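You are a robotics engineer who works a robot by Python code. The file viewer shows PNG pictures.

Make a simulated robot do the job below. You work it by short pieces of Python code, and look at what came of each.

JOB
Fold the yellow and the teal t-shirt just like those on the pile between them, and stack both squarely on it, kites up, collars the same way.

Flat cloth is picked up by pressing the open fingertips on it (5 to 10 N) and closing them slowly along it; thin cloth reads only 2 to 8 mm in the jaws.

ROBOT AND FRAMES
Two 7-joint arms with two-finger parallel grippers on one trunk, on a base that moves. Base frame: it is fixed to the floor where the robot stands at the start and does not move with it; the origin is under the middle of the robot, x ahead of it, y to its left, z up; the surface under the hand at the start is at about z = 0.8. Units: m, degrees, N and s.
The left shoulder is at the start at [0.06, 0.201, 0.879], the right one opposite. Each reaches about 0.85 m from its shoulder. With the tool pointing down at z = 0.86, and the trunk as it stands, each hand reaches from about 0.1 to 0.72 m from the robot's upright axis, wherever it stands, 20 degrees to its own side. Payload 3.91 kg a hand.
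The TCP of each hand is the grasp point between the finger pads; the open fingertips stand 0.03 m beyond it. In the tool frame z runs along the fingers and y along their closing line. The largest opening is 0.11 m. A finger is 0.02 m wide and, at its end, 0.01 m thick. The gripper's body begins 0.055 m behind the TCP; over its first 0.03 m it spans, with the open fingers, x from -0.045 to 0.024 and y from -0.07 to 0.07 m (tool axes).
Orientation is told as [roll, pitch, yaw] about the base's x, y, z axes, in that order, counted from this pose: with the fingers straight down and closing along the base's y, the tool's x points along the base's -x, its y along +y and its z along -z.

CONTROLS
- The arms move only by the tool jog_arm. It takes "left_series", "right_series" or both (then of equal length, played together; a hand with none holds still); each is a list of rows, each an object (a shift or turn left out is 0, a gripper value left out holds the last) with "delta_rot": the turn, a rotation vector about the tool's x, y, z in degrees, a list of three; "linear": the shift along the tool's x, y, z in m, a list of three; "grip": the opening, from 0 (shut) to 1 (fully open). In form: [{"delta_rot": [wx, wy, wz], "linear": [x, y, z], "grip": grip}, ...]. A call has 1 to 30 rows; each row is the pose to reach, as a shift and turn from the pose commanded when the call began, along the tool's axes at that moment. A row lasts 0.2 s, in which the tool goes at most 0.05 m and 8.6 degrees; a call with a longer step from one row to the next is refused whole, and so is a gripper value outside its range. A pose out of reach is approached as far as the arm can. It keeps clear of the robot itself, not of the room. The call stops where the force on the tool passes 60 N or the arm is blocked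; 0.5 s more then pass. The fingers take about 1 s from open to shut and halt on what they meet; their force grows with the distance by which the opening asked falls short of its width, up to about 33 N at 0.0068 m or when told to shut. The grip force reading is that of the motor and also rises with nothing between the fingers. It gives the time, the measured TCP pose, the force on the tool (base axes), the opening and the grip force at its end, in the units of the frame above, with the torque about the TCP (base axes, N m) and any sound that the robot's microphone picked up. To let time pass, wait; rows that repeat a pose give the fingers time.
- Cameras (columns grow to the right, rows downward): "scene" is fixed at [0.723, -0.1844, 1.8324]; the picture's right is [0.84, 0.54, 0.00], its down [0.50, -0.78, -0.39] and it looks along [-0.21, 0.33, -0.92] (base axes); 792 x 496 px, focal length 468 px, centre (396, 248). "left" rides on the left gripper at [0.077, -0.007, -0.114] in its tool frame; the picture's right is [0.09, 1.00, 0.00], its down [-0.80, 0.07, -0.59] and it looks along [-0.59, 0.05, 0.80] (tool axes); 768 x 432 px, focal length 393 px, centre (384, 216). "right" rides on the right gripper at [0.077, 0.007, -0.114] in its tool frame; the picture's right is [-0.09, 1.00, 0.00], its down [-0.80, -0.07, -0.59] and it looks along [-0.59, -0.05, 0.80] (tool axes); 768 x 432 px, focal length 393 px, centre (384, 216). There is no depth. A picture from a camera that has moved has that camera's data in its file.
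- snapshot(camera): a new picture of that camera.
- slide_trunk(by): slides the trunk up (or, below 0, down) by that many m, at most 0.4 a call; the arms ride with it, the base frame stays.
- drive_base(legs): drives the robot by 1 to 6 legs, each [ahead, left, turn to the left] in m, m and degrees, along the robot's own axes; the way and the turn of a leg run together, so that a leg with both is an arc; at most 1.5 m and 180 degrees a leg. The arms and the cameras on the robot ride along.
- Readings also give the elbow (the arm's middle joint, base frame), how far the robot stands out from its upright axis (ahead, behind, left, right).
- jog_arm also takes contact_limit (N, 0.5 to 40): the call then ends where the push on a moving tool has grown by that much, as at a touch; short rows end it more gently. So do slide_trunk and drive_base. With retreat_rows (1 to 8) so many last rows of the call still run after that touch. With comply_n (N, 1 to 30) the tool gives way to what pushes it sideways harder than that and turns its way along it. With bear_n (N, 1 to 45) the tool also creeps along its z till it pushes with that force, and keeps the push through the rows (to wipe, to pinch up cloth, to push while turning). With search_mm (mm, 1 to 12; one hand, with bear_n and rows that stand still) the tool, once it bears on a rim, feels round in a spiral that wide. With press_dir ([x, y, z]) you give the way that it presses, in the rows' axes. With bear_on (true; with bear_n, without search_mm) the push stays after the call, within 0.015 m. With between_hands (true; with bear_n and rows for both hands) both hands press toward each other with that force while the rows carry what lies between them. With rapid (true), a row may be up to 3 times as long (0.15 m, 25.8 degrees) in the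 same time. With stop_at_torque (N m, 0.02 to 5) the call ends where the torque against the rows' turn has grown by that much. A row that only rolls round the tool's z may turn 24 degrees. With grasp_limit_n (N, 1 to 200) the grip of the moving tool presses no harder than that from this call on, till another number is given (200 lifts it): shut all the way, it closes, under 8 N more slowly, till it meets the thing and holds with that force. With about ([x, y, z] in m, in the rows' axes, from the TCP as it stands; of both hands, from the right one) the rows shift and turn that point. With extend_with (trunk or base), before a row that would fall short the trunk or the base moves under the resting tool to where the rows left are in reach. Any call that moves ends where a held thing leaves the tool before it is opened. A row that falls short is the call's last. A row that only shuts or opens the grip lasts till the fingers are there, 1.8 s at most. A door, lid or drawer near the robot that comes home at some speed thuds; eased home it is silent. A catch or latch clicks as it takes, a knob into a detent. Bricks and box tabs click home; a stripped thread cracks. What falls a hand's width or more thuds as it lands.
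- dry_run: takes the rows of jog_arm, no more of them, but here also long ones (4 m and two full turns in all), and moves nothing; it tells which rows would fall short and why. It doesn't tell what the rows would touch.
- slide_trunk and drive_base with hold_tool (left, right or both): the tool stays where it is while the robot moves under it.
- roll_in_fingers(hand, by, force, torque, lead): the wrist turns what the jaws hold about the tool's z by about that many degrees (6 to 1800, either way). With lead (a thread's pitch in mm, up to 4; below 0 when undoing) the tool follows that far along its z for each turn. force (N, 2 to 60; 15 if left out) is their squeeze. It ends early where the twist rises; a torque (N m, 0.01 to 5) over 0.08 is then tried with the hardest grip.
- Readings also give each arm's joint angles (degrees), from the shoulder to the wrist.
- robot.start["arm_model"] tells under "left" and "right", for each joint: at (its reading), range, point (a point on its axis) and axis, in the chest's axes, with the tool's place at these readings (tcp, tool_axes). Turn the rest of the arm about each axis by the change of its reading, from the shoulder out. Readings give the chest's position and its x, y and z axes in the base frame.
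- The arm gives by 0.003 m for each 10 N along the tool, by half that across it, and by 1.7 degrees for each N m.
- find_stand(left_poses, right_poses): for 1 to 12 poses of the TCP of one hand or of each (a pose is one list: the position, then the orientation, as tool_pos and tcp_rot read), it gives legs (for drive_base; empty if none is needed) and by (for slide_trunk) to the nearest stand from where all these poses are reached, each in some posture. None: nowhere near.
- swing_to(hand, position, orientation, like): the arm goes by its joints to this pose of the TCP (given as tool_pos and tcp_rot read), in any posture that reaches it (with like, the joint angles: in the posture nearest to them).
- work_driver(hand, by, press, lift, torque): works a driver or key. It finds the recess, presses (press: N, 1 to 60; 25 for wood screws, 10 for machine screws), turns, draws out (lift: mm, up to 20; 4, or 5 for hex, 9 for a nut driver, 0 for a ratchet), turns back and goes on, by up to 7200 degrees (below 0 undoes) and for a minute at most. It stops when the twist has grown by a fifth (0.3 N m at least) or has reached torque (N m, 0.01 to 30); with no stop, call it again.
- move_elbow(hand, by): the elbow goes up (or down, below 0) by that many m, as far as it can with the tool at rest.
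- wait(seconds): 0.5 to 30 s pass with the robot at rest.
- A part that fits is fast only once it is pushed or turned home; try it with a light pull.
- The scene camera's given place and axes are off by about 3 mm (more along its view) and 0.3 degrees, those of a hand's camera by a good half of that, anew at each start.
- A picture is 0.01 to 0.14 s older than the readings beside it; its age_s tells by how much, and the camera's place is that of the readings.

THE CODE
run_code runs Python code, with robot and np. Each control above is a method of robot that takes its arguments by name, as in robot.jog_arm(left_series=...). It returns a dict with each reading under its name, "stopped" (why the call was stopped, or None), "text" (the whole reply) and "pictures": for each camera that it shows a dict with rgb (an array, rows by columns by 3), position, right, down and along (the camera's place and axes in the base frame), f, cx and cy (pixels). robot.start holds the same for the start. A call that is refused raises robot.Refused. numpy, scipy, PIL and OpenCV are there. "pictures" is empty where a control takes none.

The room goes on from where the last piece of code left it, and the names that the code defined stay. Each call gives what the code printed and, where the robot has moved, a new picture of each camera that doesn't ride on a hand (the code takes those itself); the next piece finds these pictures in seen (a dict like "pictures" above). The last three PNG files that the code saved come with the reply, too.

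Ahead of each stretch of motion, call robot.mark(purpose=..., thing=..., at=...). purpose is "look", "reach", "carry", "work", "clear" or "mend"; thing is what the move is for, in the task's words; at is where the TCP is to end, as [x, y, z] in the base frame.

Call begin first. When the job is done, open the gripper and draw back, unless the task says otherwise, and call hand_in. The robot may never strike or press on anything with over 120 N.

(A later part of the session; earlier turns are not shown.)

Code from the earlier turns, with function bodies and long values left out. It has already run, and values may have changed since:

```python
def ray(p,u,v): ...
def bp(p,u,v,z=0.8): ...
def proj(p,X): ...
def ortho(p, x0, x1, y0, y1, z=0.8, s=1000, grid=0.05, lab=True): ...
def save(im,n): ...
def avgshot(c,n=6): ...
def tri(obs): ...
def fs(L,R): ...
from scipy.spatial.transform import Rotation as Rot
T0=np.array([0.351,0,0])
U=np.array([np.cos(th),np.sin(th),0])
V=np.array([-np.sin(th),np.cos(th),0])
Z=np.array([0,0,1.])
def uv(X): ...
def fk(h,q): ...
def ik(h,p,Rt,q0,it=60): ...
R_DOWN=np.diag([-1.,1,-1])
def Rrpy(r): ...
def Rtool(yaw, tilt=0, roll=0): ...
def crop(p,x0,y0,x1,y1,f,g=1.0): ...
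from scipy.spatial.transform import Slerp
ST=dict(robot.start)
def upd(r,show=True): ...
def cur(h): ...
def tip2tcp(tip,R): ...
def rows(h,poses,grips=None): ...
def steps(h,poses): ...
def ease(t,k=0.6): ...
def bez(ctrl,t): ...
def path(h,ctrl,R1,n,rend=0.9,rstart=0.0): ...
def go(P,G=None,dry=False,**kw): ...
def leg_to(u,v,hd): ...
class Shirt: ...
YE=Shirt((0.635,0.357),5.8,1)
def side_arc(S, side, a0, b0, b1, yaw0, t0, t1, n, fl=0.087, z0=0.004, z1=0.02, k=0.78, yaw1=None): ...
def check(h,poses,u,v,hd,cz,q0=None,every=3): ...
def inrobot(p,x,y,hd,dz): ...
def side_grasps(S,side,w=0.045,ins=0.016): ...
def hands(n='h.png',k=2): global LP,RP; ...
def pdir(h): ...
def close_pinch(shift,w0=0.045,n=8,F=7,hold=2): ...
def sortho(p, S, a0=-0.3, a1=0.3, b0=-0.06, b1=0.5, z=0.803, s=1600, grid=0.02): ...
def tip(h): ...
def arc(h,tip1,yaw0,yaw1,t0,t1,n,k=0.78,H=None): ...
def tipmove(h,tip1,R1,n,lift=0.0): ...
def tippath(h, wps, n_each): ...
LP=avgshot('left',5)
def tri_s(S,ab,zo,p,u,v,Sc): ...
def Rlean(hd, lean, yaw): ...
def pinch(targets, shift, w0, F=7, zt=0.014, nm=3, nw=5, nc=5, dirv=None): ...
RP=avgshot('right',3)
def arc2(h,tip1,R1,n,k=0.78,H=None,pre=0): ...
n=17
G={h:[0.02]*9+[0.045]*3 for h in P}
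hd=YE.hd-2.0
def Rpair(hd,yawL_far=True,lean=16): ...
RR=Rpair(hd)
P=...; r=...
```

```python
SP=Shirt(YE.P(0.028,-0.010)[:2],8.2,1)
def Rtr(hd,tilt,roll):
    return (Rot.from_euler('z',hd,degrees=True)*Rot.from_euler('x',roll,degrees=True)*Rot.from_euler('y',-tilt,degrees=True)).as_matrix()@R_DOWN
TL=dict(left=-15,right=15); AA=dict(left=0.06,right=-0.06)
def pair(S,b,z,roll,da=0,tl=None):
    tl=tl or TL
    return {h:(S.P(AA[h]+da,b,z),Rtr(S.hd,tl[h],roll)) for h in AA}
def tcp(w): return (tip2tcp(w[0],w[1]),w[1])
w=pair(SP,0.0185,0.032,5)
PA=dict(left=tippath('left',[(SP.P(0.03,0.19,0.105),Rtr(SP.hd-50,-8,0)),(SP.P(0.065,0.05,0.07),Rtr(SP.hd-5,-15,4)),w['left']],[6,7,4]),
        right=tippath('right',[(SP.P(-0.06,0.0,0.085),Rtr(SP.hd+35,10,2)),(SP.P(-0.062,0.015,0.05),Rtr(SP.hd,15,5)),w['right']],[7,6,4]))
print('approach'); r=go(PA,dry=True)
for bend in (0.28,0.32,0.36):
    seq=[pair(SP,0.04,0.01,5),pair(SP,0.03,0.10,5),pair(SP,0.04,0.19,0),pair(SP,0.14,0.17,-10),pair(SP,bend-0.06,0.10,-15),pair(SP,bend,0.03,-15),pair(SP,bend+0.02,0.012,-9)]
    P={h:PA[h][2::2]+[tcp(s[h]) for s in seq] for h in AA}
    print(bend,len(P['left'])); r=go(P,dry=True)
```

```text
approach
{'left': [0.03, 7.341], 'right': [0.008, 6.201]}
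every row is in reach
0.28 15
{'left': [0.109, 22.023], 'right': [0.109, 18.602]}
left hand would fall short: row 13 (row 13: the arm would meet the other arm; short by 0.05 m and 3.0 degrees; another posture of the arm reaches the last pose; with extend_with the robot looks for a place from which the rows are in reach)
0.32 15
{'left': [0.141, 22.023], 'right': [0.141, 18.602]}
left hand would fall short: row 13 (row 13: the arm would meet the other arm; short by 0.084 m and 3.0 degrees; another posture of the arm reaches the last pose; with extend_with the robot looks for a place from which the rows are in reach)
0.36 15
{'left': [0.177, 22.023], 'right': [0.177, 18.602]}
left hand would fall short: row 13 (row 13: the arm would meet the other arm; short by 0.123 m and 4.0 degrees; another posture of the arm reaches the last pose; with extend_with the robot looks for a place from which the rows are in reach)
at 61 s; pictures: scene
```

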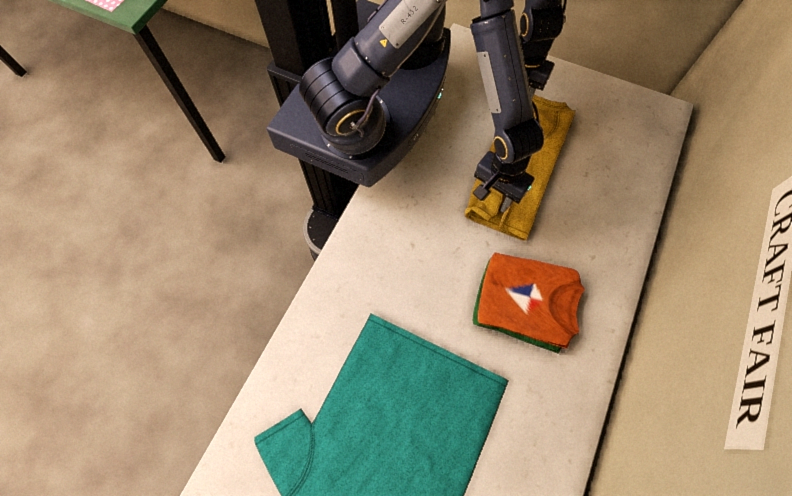

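```python
def chest():
    x,y,hh=ST['robot x, y, heading']; return np.array([x,y,ST['chest position'][2]]),Rot.from_euler('z',hh,degrees=True).as_matrix()
def stand(u,v,hd,cz=1.137): return T0+u*U+v*V+cz*Z,Rot.from_euler('z',hd,degrees=True).as_matrix()
def skel(h,q):
    P_,Rm,pts,_=fk(h,q); t=np.linspace(0,1,9)[:,None]
    seg=lambda a,b:a+(b-a)*t
    return np.vstack([seg(pts[1],pts[3]),seg(pts[3],pts[5]),seg(pts[5],P_-0.08*Rm[:,2])])
def clear(ql,qr):
    A=skel('left',ql);B=skel('right',qr); D=np.linalg.norm(A[:,None]-B[None],axis=2); D[20:,20:]+=1
    return D.min()
def nullstep(h,q,p,R,amt):
    P_,Rm,pts,axs=fk(h,q); J=np.r_[np.cross(axs,P_-pts).T,0.3*axs.T]; nv=np.linalg.svd(J)[2][-1]
    ax=pts[5]-pts[1]; ve=(np.cross(axs[:3],pts[3]-pts[:3]).T@nv[:3]); s=np.sign(np.cross(pts[3]-pts[1],ve)@ax)
    return ik(h,p,R,q+s*nv*amt)[0]
def follow(h,q,poses,C,Rc,sub=3):
    out=[];es=[]; P_,Rm,_,_=fk(h,q)
    for p,R in poses:
        p=Rc.T@(p-C);R=Rc.T@R; sl=Slerp([0,1],Rot.from_matrix([Rm,R]))
        for k in range(1,sub+1): q,e=ik(h,P_+(p-P_)*k/sub,sl(k/sub).as_matrix(),q,it=15)
        P_,Rm=p,R; out.append(q);es.append(e)
    return out,es
C,Rc=chest()
def foldseq(bend,tl=None): return [pair(SP,b,z,ro,tl=tl) for b,z,ro in [(0.04,0.01,5),(0.03,0.10,5),(0.04,0.19,0),(0.14,0.17,-5),(bend-0.06,0.10,-10),(bend,0.03,-12),(bend+0.02,0.012,-9)]]
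Q={};
for h in AA:
    qs,es=follow(h,np.array(ST[h+'_joint angles'],float),PA[h]+[tcp(s[h]) for s in foldseq(0.32)],C,Rc); Q[h]=qs
for i in range(16,24): print(Q['left'][i].round(0),Q['right'][i].round(0),round(clear(Q['left'][i],Q['right'][i]),3))
print('--- swivel search')
w=pair(SP,0.0185,0.032,5); cand={}
for h in AA:
    p,R=tcp(w[h]); p=Rc.T@(p-C);R=Rc.T@R; q0=ik(h,p,R,[0,30,0,60,0,80,0])[0]; L=[q0]
    for sgn in(1,-1):
        q=q0
        for k in range(24):
            q=nullstep(h,q,p,R,sgn*6)
            if k%4==3: L.append(q)
    cand[h]=[]
    for q in L:
        qs,es=follow(h,q,[tcp(s[h]) for s in foldseq(0.32)],C,Rc); cand[h].append((q,qs,max(es)))
        print(h,len(cand[h])-1,q.round(0),'elbow',fk(h,q)[2][3].round(2),'end',qs[-1].round(0),'err %.3f'%max(es))
print(np.array([[min(clear(a,b) for a,b in zip(l[1],r_[1])) for r_ in cand['right']] for l in cand['left']]).round(2))
```

```text
[-33.  90.  -3.  40.  -9.  77.  41.] [-51.  70. -53. 132. -59. -34.  83.] 0.117
[-31.  89.  -3.  44. -10.  73.  39.] [-52.  76. -49. 129. -53. -34.  84.] 0.105
[-34.  81.  -3.  45.  -9.  81.  41.] [-54.  50. -51. 133. -86. -18. 104.] 0.168
[-33.  69.  -1.  51.  -7.  84.  39.] [ -82.   51.  -77.  130. -128.  -35.  149.] 0.169
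[-23.  57.  -1.  71.  -7.  71.  29.] [ -92.   68.  -70.  120. -126.  -42.  170.] 0.156
[-6. 54. -1. 82. -8. 59. 13.] [-102.  116.  -90.  104.  -90.  -80.  170.] 0.084
[ 4. 60. -2. 82. -9. 53.  4.] [-101.  116.  -77.   98.  -85.  -67.  170.] 0.085
[  4.  62.  -4.  81. -11.  52.   4.] [-100.  116.  -74.   96.  -81.  -63.  170.] 0.084
--- swivel search
left 0 [-32.  90.  -2.  40. -10.  77.  41.] elbow [0.34 0.03 0.06] end [  5.  62.  -3.  81. -12.  52.   4.] err 0.000
left 1 [-38.  91. -18.  40.   7.  77.  35.] elbow [0.33 0.01 0.07] end [ -5.  63. -18.  81.   6.  51.  -7.] err 0.000
left 2 [-42.  93. -33.  40.  23.  79.  29.] elbow [ 0.31 -0.02  0.06] end [-13.  67. -33.  81.  24.  54. -19.] err 0.000
left 3 [-47.  96. -49.  40.  40.  82.  24.] elbow [ 0.29 -0.04  0.05] end [-21.  74. -48.  81.  41.  60. -30.] err 0.000
left 4 [-50. 101. -64.  40.  56.  86.  20.] elbow [ 0.27 -0.06  0.03] end [-28.  83. -64.  81.  58.  69. -38.] err 0.000
left 5 [-51. 106. -80.  40.  72.  91.  18.] elbow [ 0.26 -0.07 -0.  ] end [-32.  94. -79.  81.  74.  81. -44.] err 0.000
left 6 [-52. 112. -96.  40.  88.  97.  17.] elbow [ 0.25 -0.07 -0.03] end [-32. 107. -95.  81.  89.  94. -46.] err 0.000
left 7 [-27.  90.  13.  40. -26.  79.  47.] elbow [0.36 0.06 0.05] end [ 15.  63.  13.  81. -29.  55.  16.] err 0.000
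left 8 [-22.  92.  29.  40. -43.  82.  51.] elbow [0.37 0.08 0.03] end [ 25.  66.  30.  81. -46.  62.  26.] err 0.000
left 9 [-18.  95.  45.  40. -59.  87.  55.] elbow [0.38 0.09 0.01] end [ 34.  73.  47.  81. -62.  72.  33.] err 0.000
left 10 [-14. 100.  60.  40. -75.  92.  58.] elbow [ 0.38  0.1  -0.03] end [ 41.  83.  64.  81. -78.  84.  38.] err 0.000
left 11 [-12. 105.  76.  40. -91.  98.  58.] elbow [ 0.38  0.11 -0.06] end [ 45.  95.  80.  81. -93.  97.  39.] err 0.000
left 12 [ -12.  110.   92.   40. -107.  104.   57.] elbow [ 0.37  0.1  -0.09] end [  46.  101.   87.   81. -100.  104.   38.] err 0.000
right 0 [-29.  54. -28. 132. -18. -14.  29.] elbow [ 0.3  -0.15  0.23] end [-73.  84. -24.  80.  -3.  36.  63.] err 0.000
right 1 [-24.  52. -23. 132.  -3. -13.  12.] elbow [ 0.3  -0.17  0.23] end [-79.  87. -33.  80.  15.  37.  51.] err 0.000
right 2 [-20.  51. -18. 132.  12. -14.  -6.] elbow [ 0.31 -0.19  0.23] end [-84.  91. -41.  80.  31.  40.  41.] err 0.000
right 3 [-14.  50. -12. 132.  27. -15. -23.] elbow [ 0.31 -0.22  0.23] end [-88.  95. -49.  80.  44.  44.  33.] err 0.000
right 4 [ -8.  49.  -5. 132.  41. -19. -39.] elbow [ 0.31 -0.25  0.22] end [-91. 100. -55.  80.  54.  48.  27.] err 0.000
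right 5 [  2.  49.   6. 132.  52. -24. -54.] elbow [ 0.31 -0.29  0.21] end [-49.  81.  10.  80. 124. -49. -84.] err 0.000
right 6 [ 14.  51.  19. 132.  59. -33. -66.] elbow [ 0.31 -0.33  0.18] end [-40.  84.  23.  80. 109. -58. -79.] err 0.000
right 7 [-34.  56. -33. 132. -33. -17.  46.] elbow [ 0.29 -0.12  0.23] end [-66.  82. -13.  80. -22.  38.  76.] err 0.000
right 8 [-40.  60. -40. 132. -46. -21.  62.] elbow [ 0.28 -0.08  0.22] end [-57.  81.  -1.  80. -42.  43.  88.] err 0.000
right 9 [-47.  67. -49. 132. -57. -29.  78.] elbow [ 0.27 -0.03  0.2 ] end [-100.  116.  -74.   96.  -81.  -63.  170.] err 0.079
right 10 [-55.  77. -58. 132. -62. -41.  90.] elbow [0.25 0.02 0.17] end [-100.  116.  -74.   96.  -81.  -63.  170.] err 0.079
right 11 [-62.  89. -67. 132. -63. -55.  99.] elbow [0.22 0.08 0.11] end [-100.  116.  -74.   96.  -81.  -63.  170.] err 0.079
right 12 [-67. 104. -75. 132. -61. -69. 108.] elbow [0.19 0.11 0.03] end [-100.  116.  -74.   96.  -81.  -63.  170.] err 0.079
[[0.1  0.09 0.08 0.07 0.06 0.15 0.17 0.12 0.14 0.08 0.08 0.05 0.03]
 [0.08 0.07 0.06 0.06 0.05 0.13 0.15 0.1  0.1  0.08 0.06 0.04 0.02]
 [0.06 0.05 0.05 0.05 0.05 0.11 0.13 0.07 0.07 0.05 0.04 0.02 0.02]
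 [0.03 0.03 0.02 0.03 0.03 0.07 0.1  0.04 0.05 0.03 0.02 0.01 0.01]
 [0.01 0.01 0.   0.01 0.02 0.02 0.05 0.   0.02 0.01 0.01 0.02 0.01]
 [0.04 0.04 0.03 0.03 0.01 0.01 0.01 0.03 0.02 0.03 0.02 0.02 0.01]
 [0.03 0.03 0.03 0.03 0.02 0.03 0.03 0.03 0.03 0.03 0.02 0.   0.02]
 [0.12 0.1  0.09 0.08 0.07 0.17 0.18 0.13 0.15 0.08 0.08 0.08 0.04]
 [0.13 0.12 0.1  0.09 0.07 0.17 0.18 0.15 0.16 0.08 0.08 0.08 0.05]
 [0.14 0.13 0.11 0.09 0.08 0.17 0.18 0.16 0.17 0.08 0.08 0.08 0.06]
 [0.15 0.13 0.12 0.09 0.08 0.17 0.17 0.16 0.17 0.08 0.08 0.08 0.07]
 [0.15 0.14 0.12 0.09 0.08 0.15 0.15 0.15 0.15 0.08 0.08 0.08 0.07]
 [0.14 0.14 0.12 0.09 0.08 0.14 0.14 0.14 0.14 0.08 0.08 0.08 0.08]]
at 61 s; pictures: none, as the robot has not moved
```

```python
def rpy(R): return Rot.from_matrix(R@R_DOWN.T).as_euler('xyz',degrees=True).round(2).tolist()
wr=(SP.P(-0.062,0.012,0.10),Rtr(SP.hd,15,5)); p,R=tcp(wr)
qT,e=ik('right',Rc.T@(p-C),Rc.T@R,[14,45,19,132,-115,33,110]); print(qT.round(0),e,rpy(R))
q0=np.array(ST['right_joint angles'],float); ql=np.array(ST['left_joint angles'],float)
for t in np.linspace(0,1,7):
    q=q0+(qT-q0)*t; P_,Rm,pts,_=fk('right',q); X=C+Rc@(P_+0.03*Rm[:,2]); print(SP.ab(X),X[2].round(3),round(clear(ql,q),2))
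qs,es=follow('right',qT,[tcp(w['right'])]+[tcp(s['right']) for s in foldseq(0.32)],C,Rc)
for q,l in zip(qs[1:],cand['left'][0][1]): print(q.round(0),round(clear(l,q),3))
```

```text
[  9.  35.  19. 134. -96.  26.  94.] 4.013676940615625e-05 [5.18, -14.94, 6.86]
[-0.03   0.011] 0.901 0.25
[-0.043  0.021] 0.862 0.28
[-0.053  0.034] 0.843 0.3
[-0.058  0.043] 0.842 0.3
[-0.059  0.044] 0.853 0.3
[-0.059  0.034] 0.874 0.31
[-0.062  0.012] 0.9 0.31
[  12.   58.   19.  129. -125.   37.  119.] 0.186
[  5.  37.  19. 133. -95.  27.  97.] 0.179
[  1.  23.  28. 130. -60.  41.  71.] 0.17
[-18.  40.  28. 120. -65.  52.  91.] 0.17
[-34.  65.  24.  99. -68.  60. 100.] 0.174
[-40.  81.  22.  83. -69.  61. 100.] 0.171
[-41.  84.  22.  80. -70.  58. 101.] 0.172
at 61 s; pictures: none, as the robot has not moved
```

```python
robot.mark(purpose='reach',thing='yellow t-shirt, hem corners',at=tcp(w['right'])[0].tolist())
upd(robot.swing_to(hand='right',position=p.round(4).tolist(),orientation=rpy(R),like=qT.round(1).tolist()))
PA=dict(left=tippath('left',[(SP.P(0.03,0.19,0.105),Rtr(SP.hd-50,-8,0)),(SP.P(0.065,0.05,0.07),Rtr(SP.hd-5,-15,4)),w['left']],[6,7,4]),
        right=tipmove('right',*w['right'],17))
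r=go(PA,dry=True)
for bend in (0.32,0.40):
    P={h:PA[h][2::2]+[tcp(s[h]) for s in foldseq(bend)] for h in AA}
    print(bend,len(P['left'])); r=go(P,dry=True)
```

```text
t 64.1 stopped: None
  left [0.5451, 0.6404, 0.9301] [0.2, -0.2, -85.1] F [-0.2, -0.2, 0.2] w 0.0451 gf 0.1 q [-6.4, 34.9, 3.7, 127.2, -48.0, 29.9, -38.1]
  right [0.5943, 0.3489, 0.929] [5.3, -14.8, 6.8] F [0.1, 0.2, -0.4] w 0.0451 gf 0.0 q [9.2, 34.7, 18.4, 134.8, -95.9, 25.8, 94.8]
  base [0.2173, 0.4511, 6.8] chest z 1.1373 []
{'left': [0.03, 7.341], 'right': [0.005, 0.014]}
every row is in reach
0.32 15
{'left': [0.141, 22.023], 'right': [0.141, 5.0]}
every row is in reach
0.4 15
{'left': [0.214, 22.023], 'right': [0.214, 5.0]}
every row is in reach
at 64 s; pictures: scene
```

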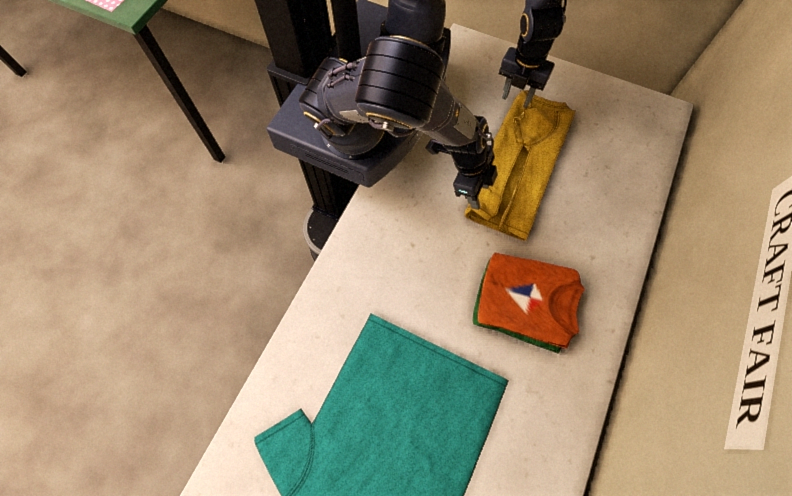

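```python
S3=avgshot('scene',8); save(sortho(S3,SP,-0.14,0.14,-0.05,0.49,z=0.806,s=3000,grid=0.01),'o.png')
r=go(PA); hands(k=3)
save(np.hstack([sortho(p_,SP,-0.11,0.11,-0.06,0.10,z=0.804,s=3800,grid=0.01) for p_ in (LP,RP)]),'o2.png')
```

```text
t 68.6 stopped: None
  left [0.7295, 0.3758, 0.8607] [5.3, 14.9, 9.5] F [-0.1, 0.1, 0.1] w 0.0451 gf 0.1 q [-33.0, 89.0, -3.5, 41.0, -8.6, 76.4, 40.8]
  right [0.5939, 0.3563, 0.8611] [5.0, -15.0, 6.9] F [0.1, 0.0, -0.1] w 0.0451 gf 0.1 q [14.3, 51.1, 19.5, 132.4, -121.8, 34.0, 114.9]
  base [0.2173, 0.4511, 6.8] chest z 1.1373 ["left joints allow a turn about the tool's z of: [220.0, -140.0]", "right joints allow a turn about the tool's z of: [110.0, -340.0]"]
at 69 s; pictures: scene, o.png, h.png, o2.png
```

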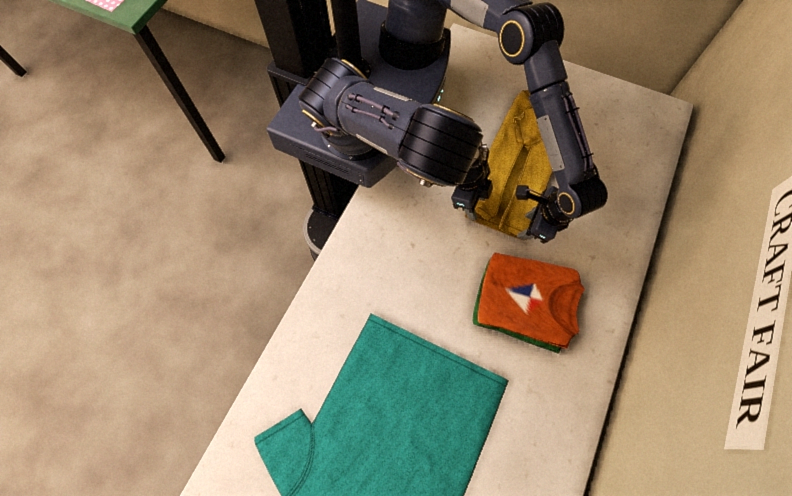

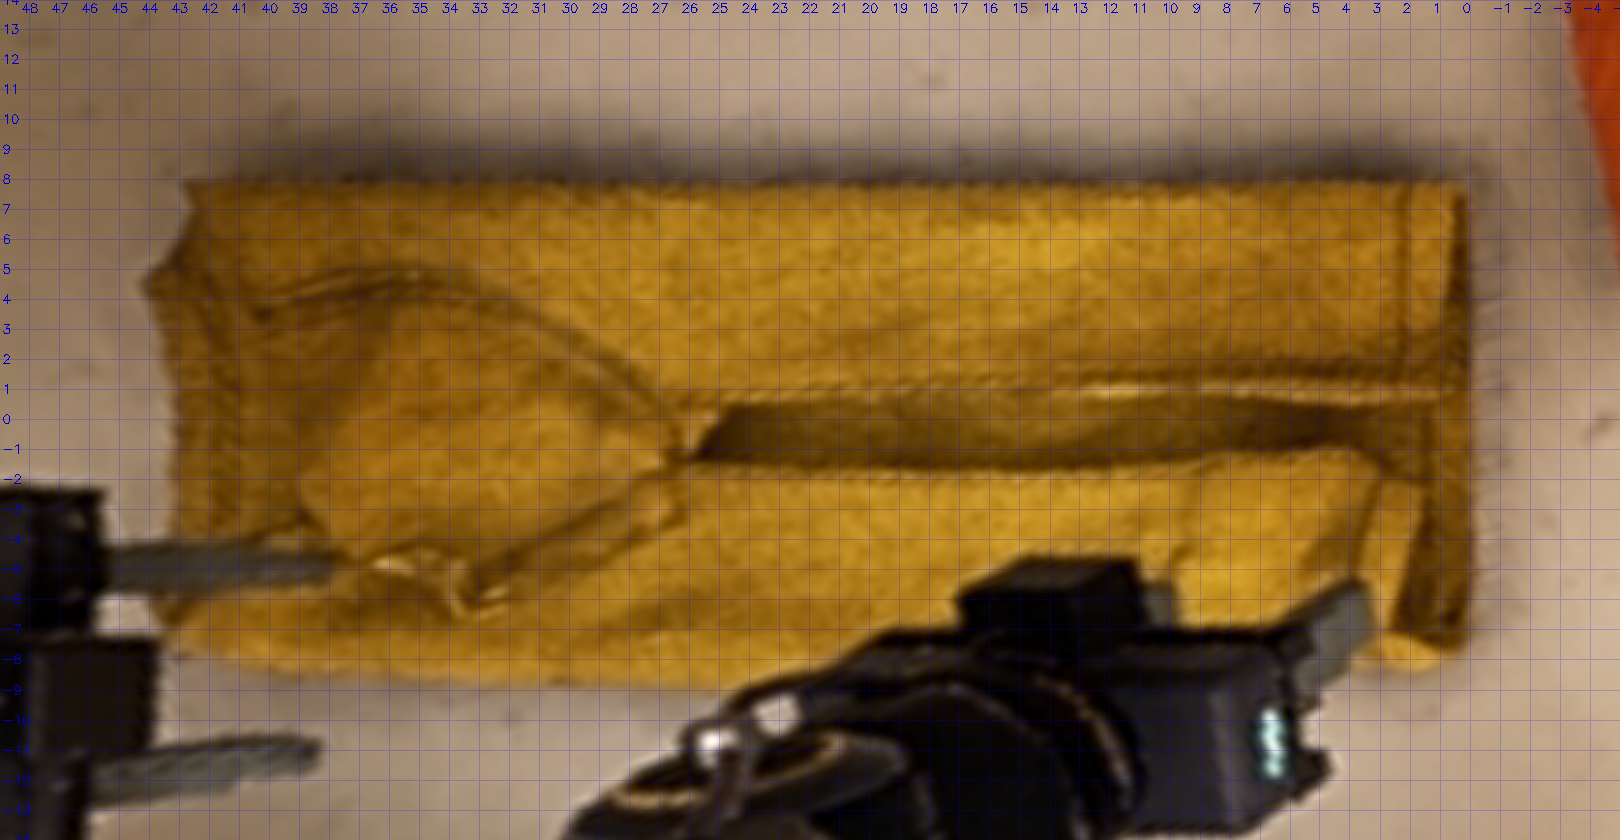

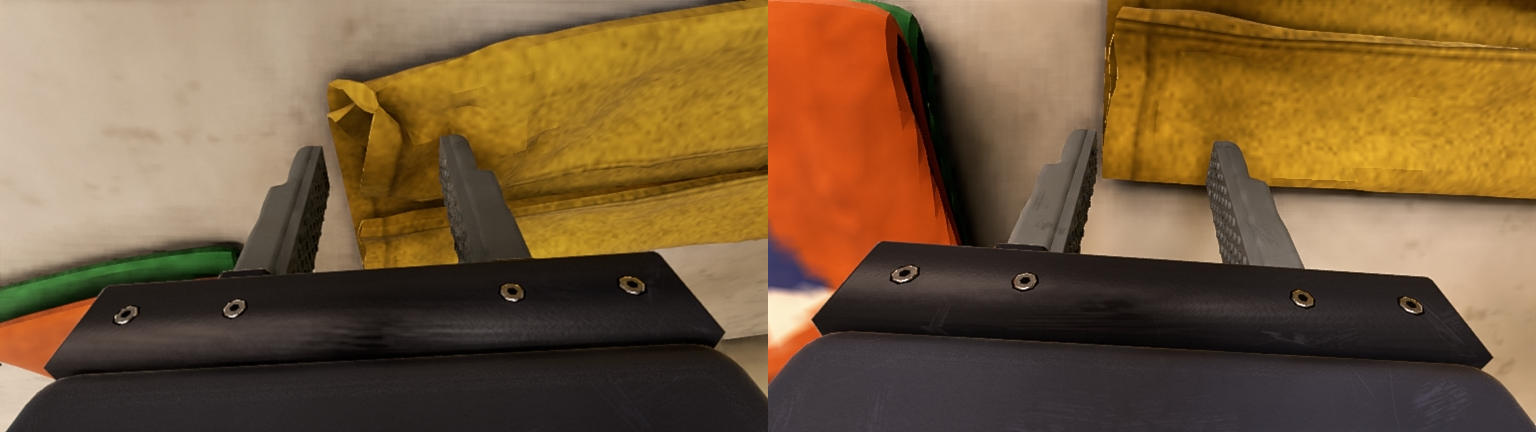

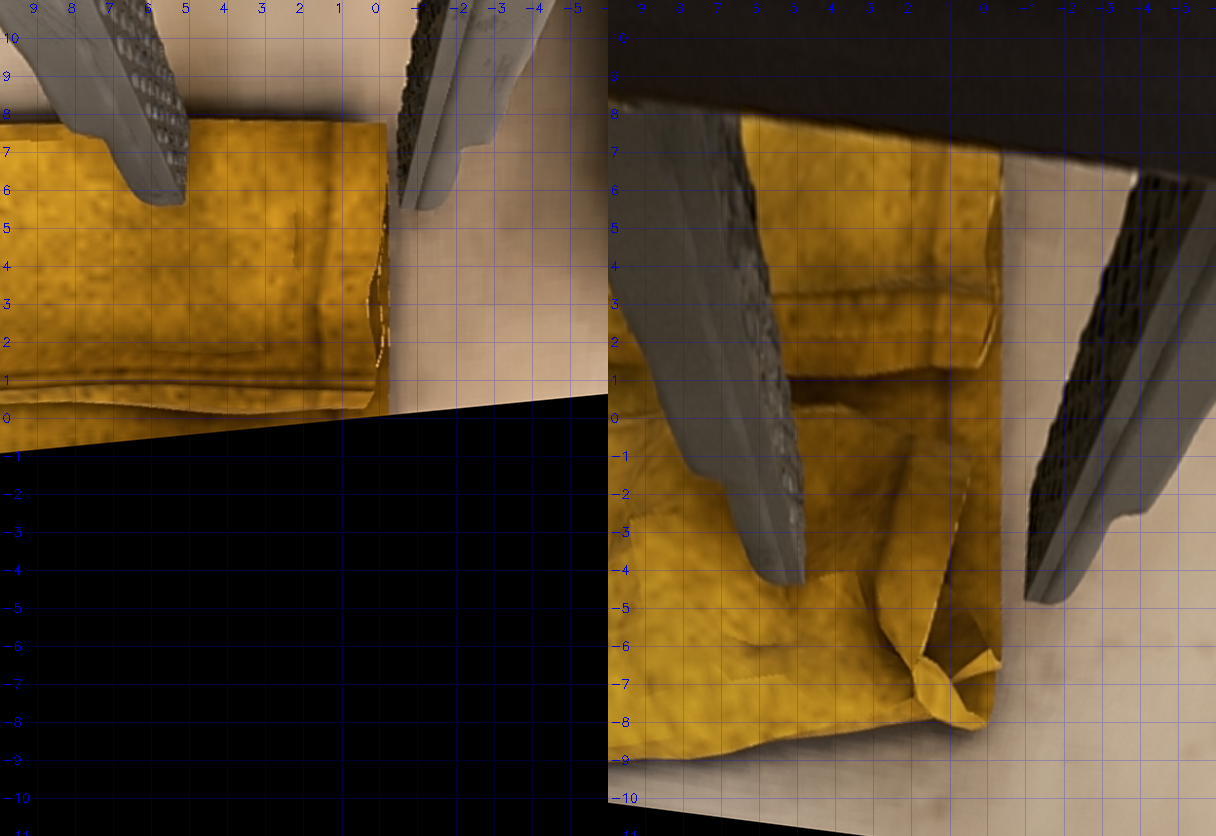

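```python
def pinch(targets,shift,w0,F=7,zt=0.014,nm=3,nw=5,nc=5,vertical=False,hold=3):
    P={};G={}
    for h in targets:
        p,R=cur(h); t=np.array([targets[h][0],targets[h][1],0.8+(zt[h] if isinstance(zt,dict) else zt)]); p1=tip2tcp(t,R)
        w_=w0[h] if isinstance(w0,dict) else w0
        ps=[p+(p1-p)*ease((i+1)/nm) for i in range(nm)]+[p1]*nw+[p1+np.asarray(shift[h])*(i+1)/nc for i in range(nc)]
        ps+=[ps[-1]]*hold
        P[h]=[(q,R) for q in ps]; G[h]=[None]*(nm+nw)+[max(0,w_*(1-(i+1)/nc)) for i in range(nc)]+[0]*hold
    kw=dict(press_dir=pdir(list(targets)[0])) if vertical else {}
    return go(P,G,bear_n=F,**kw)
r=pinch(dict(left=SP.P(0.062,0.0145),right=SP.P(-0.064,0.0145)),dict(left=SP.b*0.019,right=SP.b*0.019),0.045,zt=0.018,nm=2,nw=5,nc=8)
print({h:(SP.ab(tip(h)),tip(h)[2].round(4)) for h in AA})
hands(k=3)
```

```text
t 72.3 stopped: None
  left [0.7247, 0.3902, 0.8334] [5.1, 14.6, 9.7] F [-0.3, -2.1, 6.3] w 0.0048 gf 32.7 q [-31.5, 89.5, -4.1, 44.7, -8.9, 71.5, 40.2]
  right [0.5925, 0.3715, 0.8344] [5.2, -15.3, 6.9] F [0.2, -1.8, 7.0] w 0.0065 gf 8.1 q [15.3, 58.8, 20.8, 130.0, -127.3, 38.8, 119.0]
  base [0.2173, 0.451, 6.8] chest z 1.1374 ["left joints allow a turn about the tool's z of: [230.0, -150.0]", "right joints allow a turn about the tool's z of: [110.0, -340.0]"]
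{'left': (array([0.058, 0.034]), np.float64(0.8045)), 'right': (array([-0.06 ,  0.034]), np.float64(0.8056))}
at 72 s; pictures: scene, h.png
```

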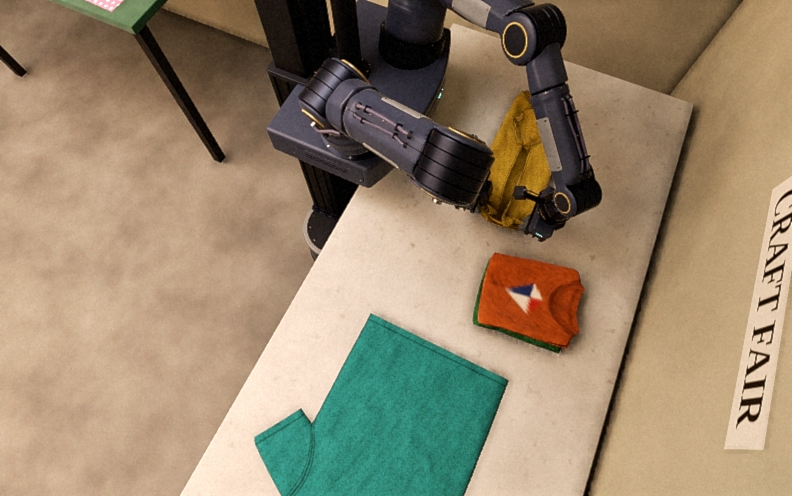

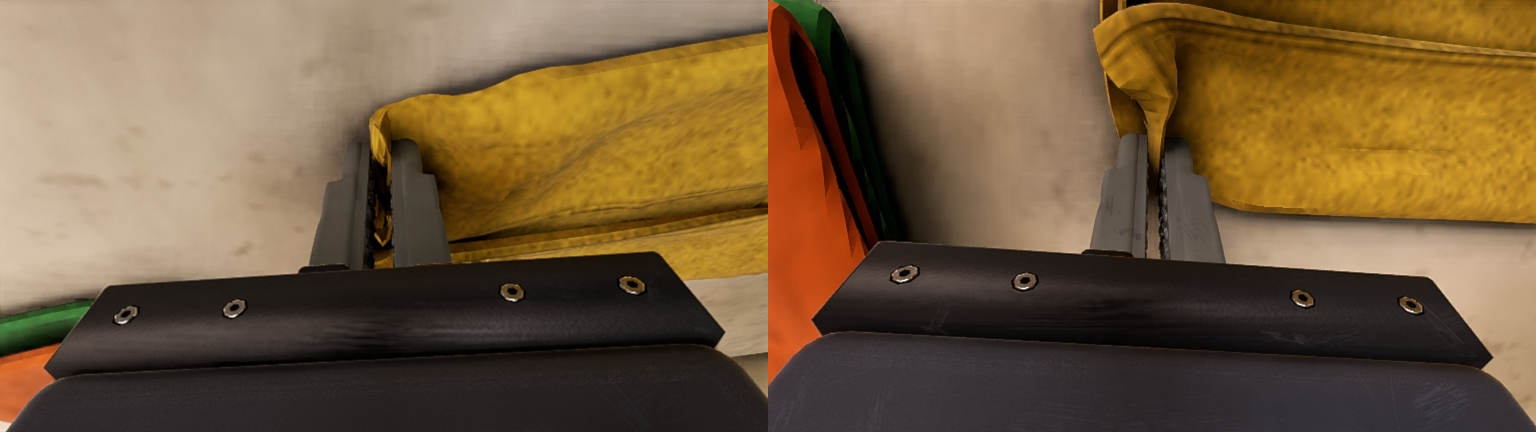

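```python
n=22
P=dict(left=arc2('left',SP.P(0.056,0.390,0.022),Rtr(SP.hd,-15,-16),n,k=0.76,pre=1),
       right=arc2('right',SP.P(-0.062,0.390,0.023),Rtr(SP.hd,15,-16),n,k=0.76,pre=1))
G={h:[0]*(n+1) for h in P}
r=go(P,G,dry=True)
if 'every row' in r['text']:
    robot.mark(purpose='work',thing='yellow t-shirt, fold hem up to the shoulders',at=P['left'][-1][0].tolist())
    r=go(P,G); hands(k=3); S2=avgshot('scene',4); save(sortho(S2,SP,-0.14,0.14,0.1,0.49,z=0.81,s=3000,grid=0.01),'o.png')
    save(np.hstack([sortho(p_,SP,-0.11,0.11,0.30,0.48,z=0.804,s=3800,grid=0.01) for p_ in (LP,RP)]),'o2.png')
```

```text
{'left': [0.03, 1.221], 'right': [0.03, 1.226]}
every row is in reach
t 78.1 stopped: None
  left [0.6698, 0.7545, 0.8474] [-16.5, 14.7, 3.8] F [-0.3, -0.1, 0.6] w 0.0046 gf 33.1 q [13.9, 58.4, -1.8, 80.5, -7.2, 54.7, -8.4]
  right [0.5381, 0.7352, 0.8481] [-16.5, -14.3, 12.3] F [0.3, 0.2, -0.1] w 0.0061 gf 6.7 q [-45.8, 92.8, 29.1, 61.4, -68.4, 74.1, 93.1]
  base [0.2173, 0.4511, 6.8] chest z 1.1375 ["left joints allow a turn about the tool's z of: [190.0, -210.0]", "right joints allow a turn about the tool's z of: [80.0, -260.0]"]
at 82 s; pictures: scene, h.png, o.png, o2.png
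```

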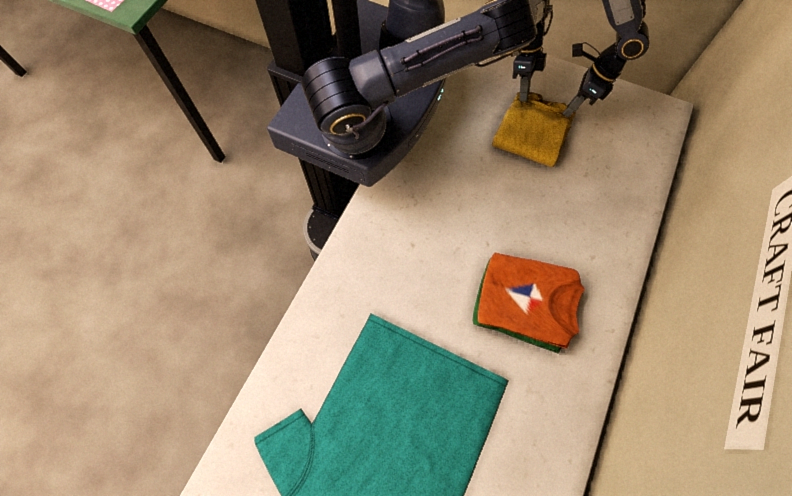

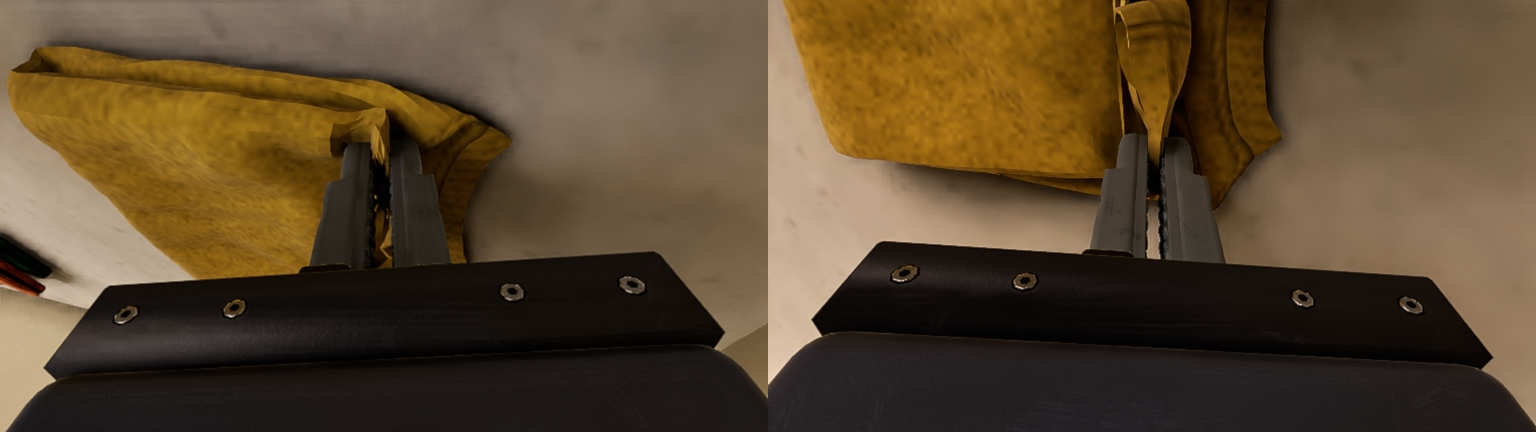

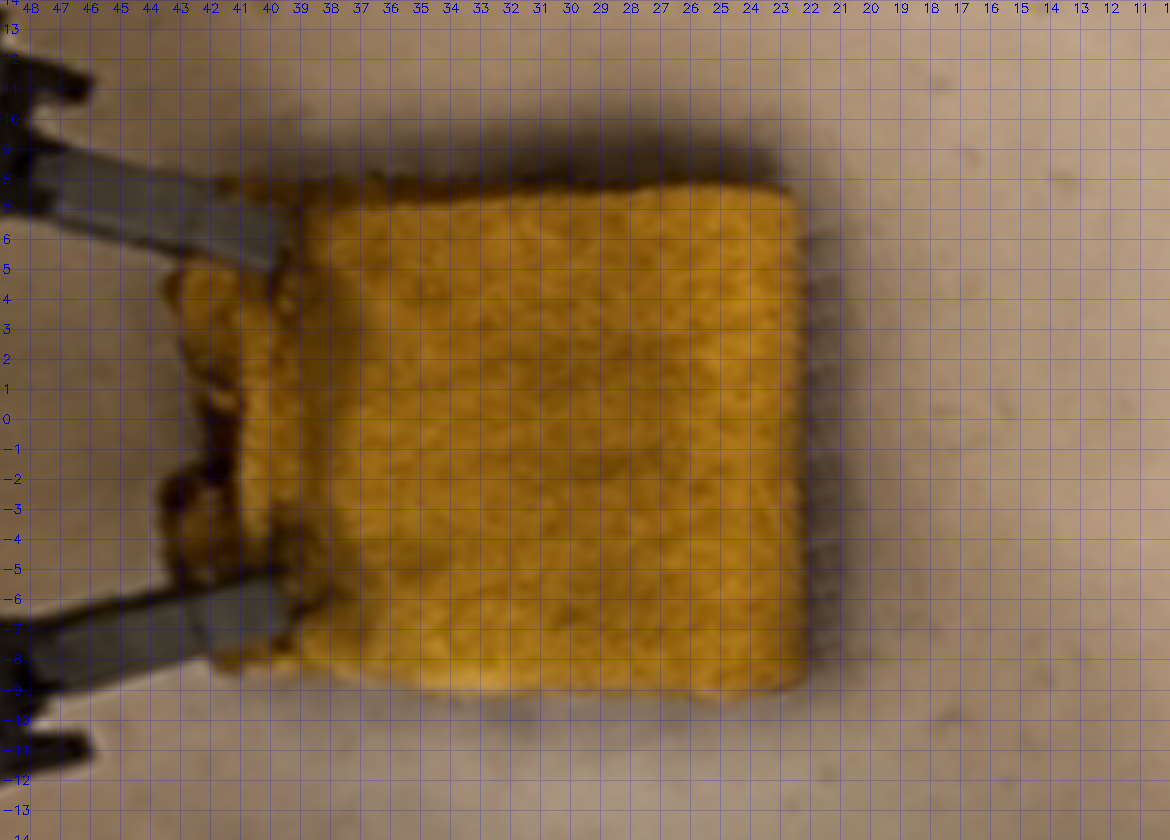

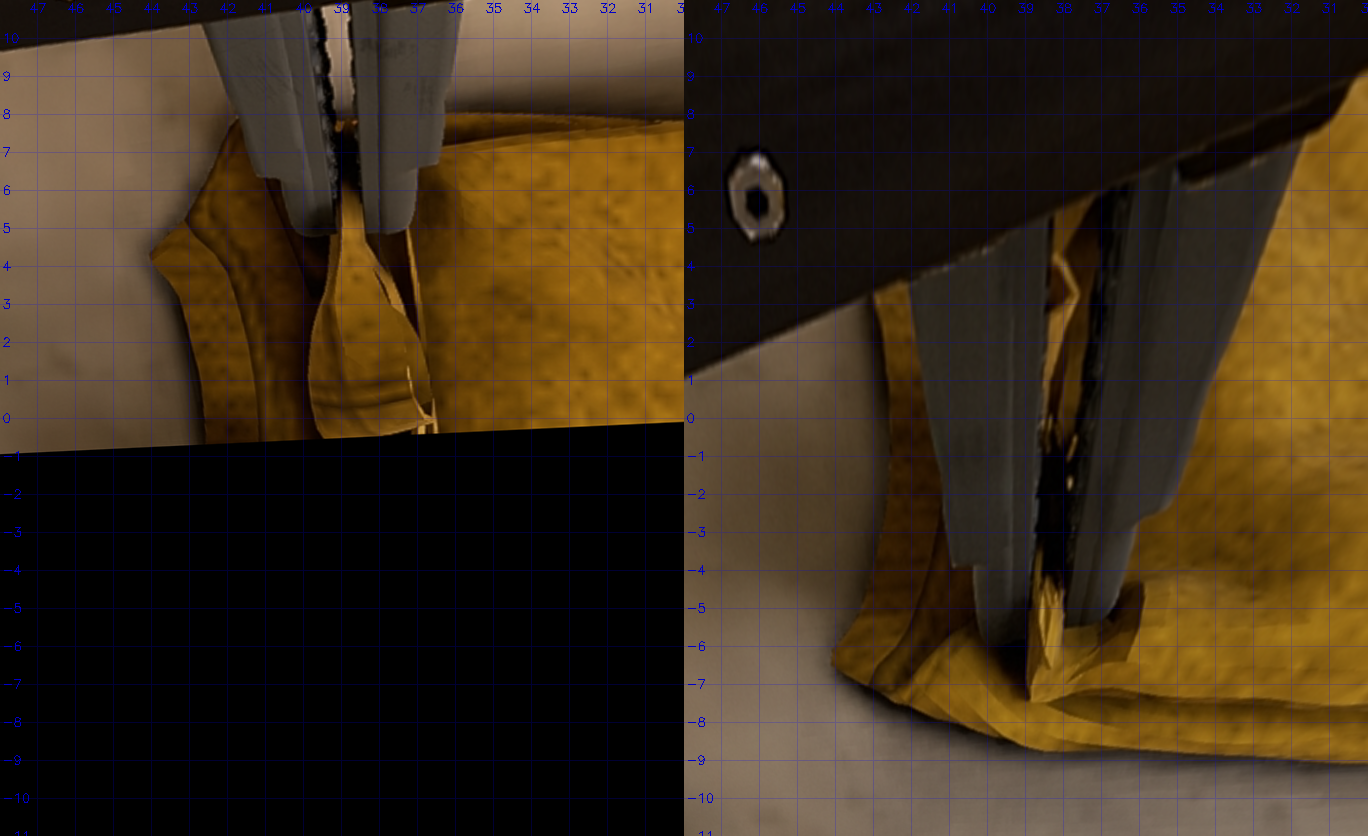

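```python
A2=dict(left=0.056,right=-0.062)
P={h:tippath(h,[(SP.P(A2[h],0.391,0.021),Rtr(SP.hd,TL[h],-8)),(SP.P(A2[h],0.408,0.019),Rtr(SP.hd,TL[h],0)),(SP.P(A2[h],0.44,0.022),Rtr(SP.hd,TL[h],0)),(SP.P(A2[h],0.44,0.04),Rtr(SP.hd,TL[h],-4)),(SP.P(A2[h],0.418,0.048),Rtr(SP.hd,TL[h],-8))],[2,3,4,2,3]) for h in AA}
G={h:[0.022]*10+[0.05]*4 for h in P}
r=go(P,G,dry=True)
if 'every row' in r['text']:
    robot.mark(purpose='clear',thing='yellow t-shirt, hem',at=P['left'][-1][0].tolist())
    r=go(P,G); hands(k=3); S2=avgshot('scene',4); save(sortho(S2,SP,-0.14,0.14,0.1,0.49,z=0.81,s=3000,grid=0.01),'o.png')
    save(np.hstack([sortho(p_,SP,-0.11,0.11,0.30,0.48,z=0.808,s=3800,grid=0.01) for p_ in (LP,RP)]),'o2.png')
```

```text
{'left': [0.011, 3.976], 'right': [0.011, 3.988]}
every row is in reach
t 88.6 stopped: None
  left [0.6672, 0.7767, 0.8767] [-8.2, 14.9, 6.1] F [-0.3, 0.1, -0.1] w 0.0496 gf 0.1 q [8.6, 54.0, -7.1, 82.5, -10.6, 56.1, -3.6]
  right [0.5344, 0.7572, 0.8766] [-8.6, -14.7, 10.6] F [0.1, 0.5, -0.4] w 0.0502 gf 0.1 q [-44.6, 88.7, 32.0, 64.4, -69.5, 69.8, 95.2]
  base [0.2173, 0.4511, 6.8] chest z 1.1367 ["left joints allow a turn about the tool's z of: [200.0, -210.0]", "right joints allow a turn about the tool's z of: [80.0, -270.0]"]
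at 89 s; pictures: scene, h.png, o.png, o2.png
```

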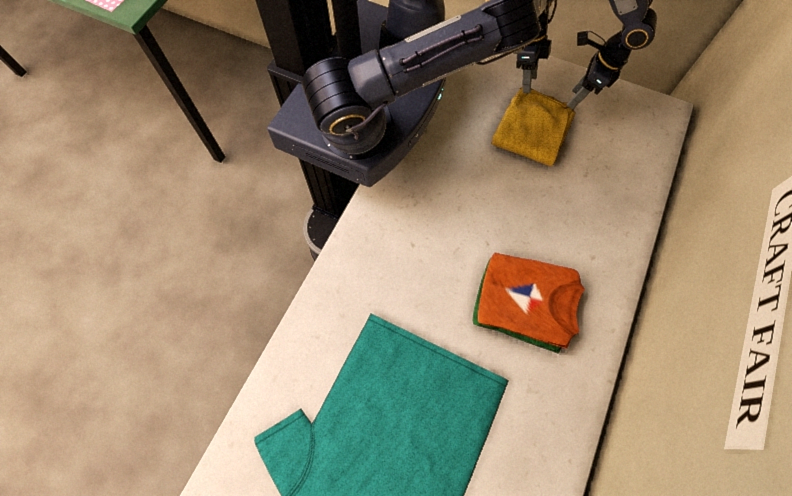

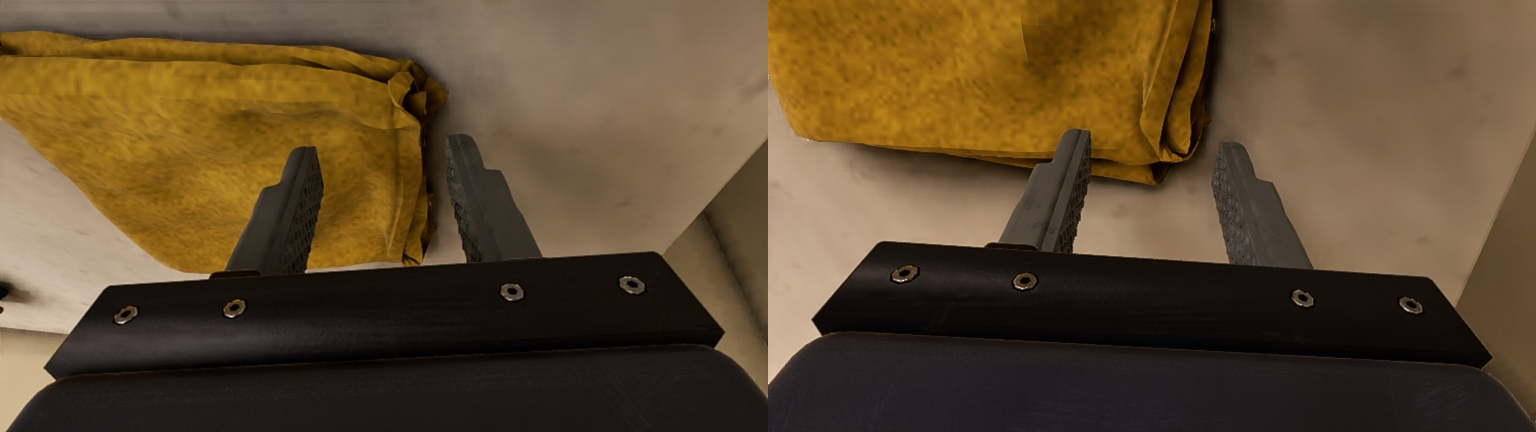

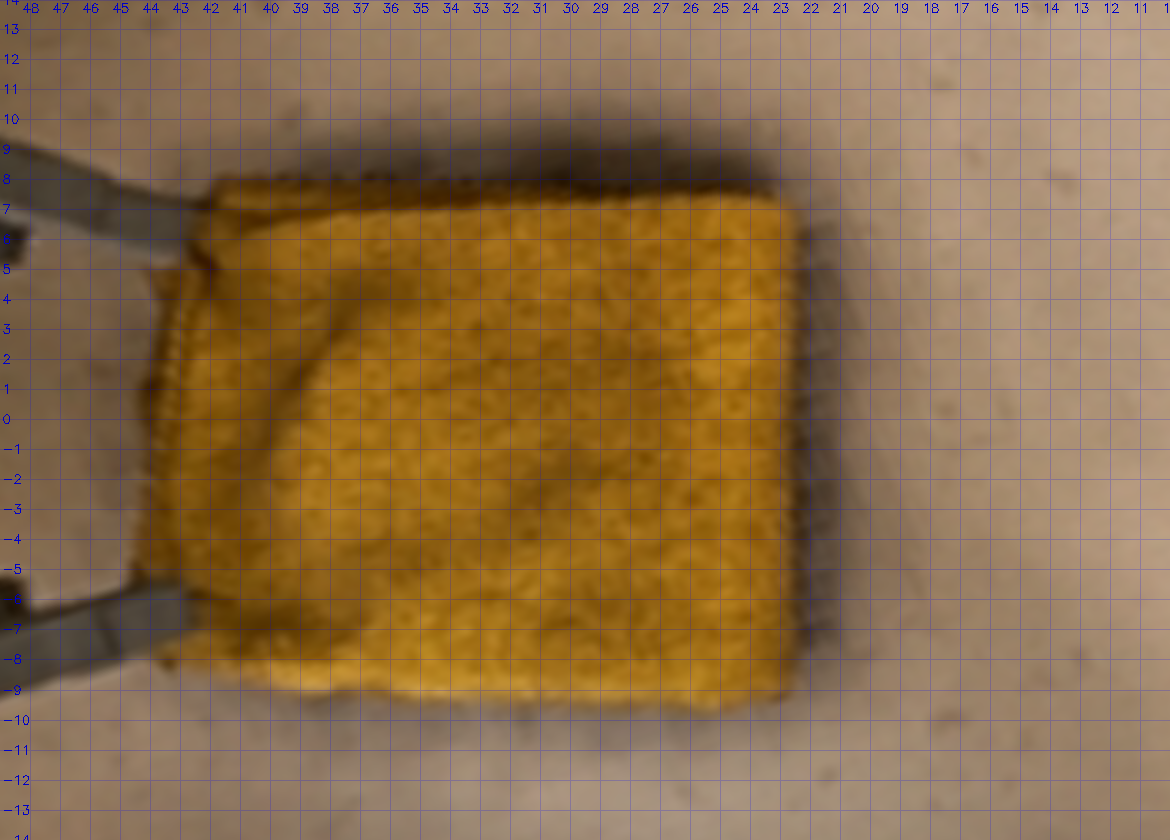

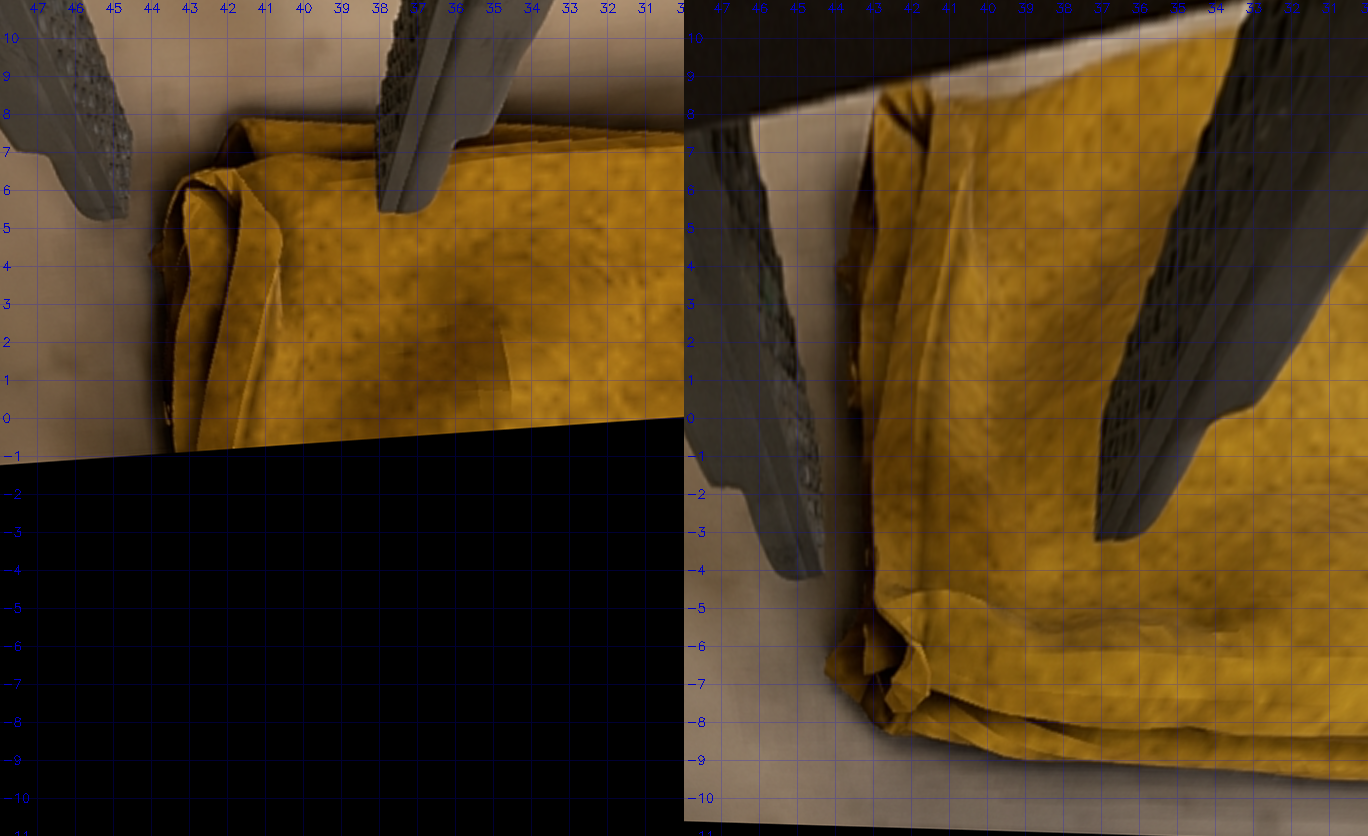

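```python
def pinch_edge(S,spec,w0,sgn,stack=0.0075,F=8,zt=0.02,nm=3,nw=5,nc=9,hold=3,maxroll=14):
    # spec: hand -> (a, b of outer finger face, tilt); sgn=+1: the outer finger is on the +b side; closes along b, inner finger stays put
    P={};G={}
    for h,(a,bo,tl) in spec.items():
        ps=[];gs=[]
        def pose(w_):
            ro=min(maxroll,np.degrees(np.arcsin(min(1,stack/(w_+0.005)))))
            R=Rtr(S.hd,tl,-sgn*S.sg*ro); bc=bo-sgn*w0/2-sgn*0.44*(w0-w_)
            return S.P(a,bc,zt),R
        ps=tipmove(h,*pose(w0),nm); ps+=[ps[-1]]*nw; gs=[w0]*(nm+nw)
        for i in range(nc):
            w_=w0*(1-(i+1)/nc); ps.append(tcp(pose(w_))); gs.append(max(w_,0))
        ps+=[ps[-1]]*hold; gs+=[0]*hold; P[h]=ps;G[h]=gs
    r=go(P,G,dry=True)
    if 'every row' in r['text']: return go(P,G,bear_n=F)
robot.mark(purpose='reach',thing='folded yellow t-shirt, collar end',at=SP.P(0.05,0.395,0.035).tolist())
r=pinch_edge(SP,dict(left=(0.054,0.448,-15),right=(-0.066,0.450,15)),0.056,+1,zt=0.022)
print({h:(SP.ab(tip(h)),tip(h)[2].round(4)) for h in AA})
hands(k=3); S2=avgshot('scene',4); save(sortho(S2,SP,-0.14,0.14,0.1,0.49,z=0.81,s=3000,grid=0.01),'o.png')
save(np.hstack([crop(RP,280,30,500,260,4,.7),crop(LP,280,0,500,230,4,.7)]),'z1.png')
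```

```text
{'left': [0.011, 2.013], 'right': [0.011, 2.013]}
every row is in reach
t 93.0 stopped: None
  left [0.6635, 0.7551, 0.8365] [-14.3, 14.3, 4.8] F [-1.0, 1.8, 7.6] w 0.008 gf 12.8 q [12.7, 58.9, -3.5, 82.3, -7.9, 51.6, -6.9]
  right [0.5381, 0.7402, 0.8365] [-14.4, -14.8, 11.9] F [-0.1, 2.3, 8.1] w 0.0075 gf 13.3 q [-45.7, 93.5, 28.2, 61.4, -68.8, 71.0, 94.0]
  base [0.2173, 0.4511, 6.8] chest z 1.1368 ["left joints allow a turn about the tool's z of: [190.0, -210.0]", "right joints allow a turn about the tool's z of: [80.0, -260.0]"]
{'left': (array([0.05 , 0.394]), np.float64(0.8083)), 'right': (array([-0.061,  0.397]), np.float64(0.8084))}
at 93 s; pictures: scene, h.png, o.png, z1.png
```

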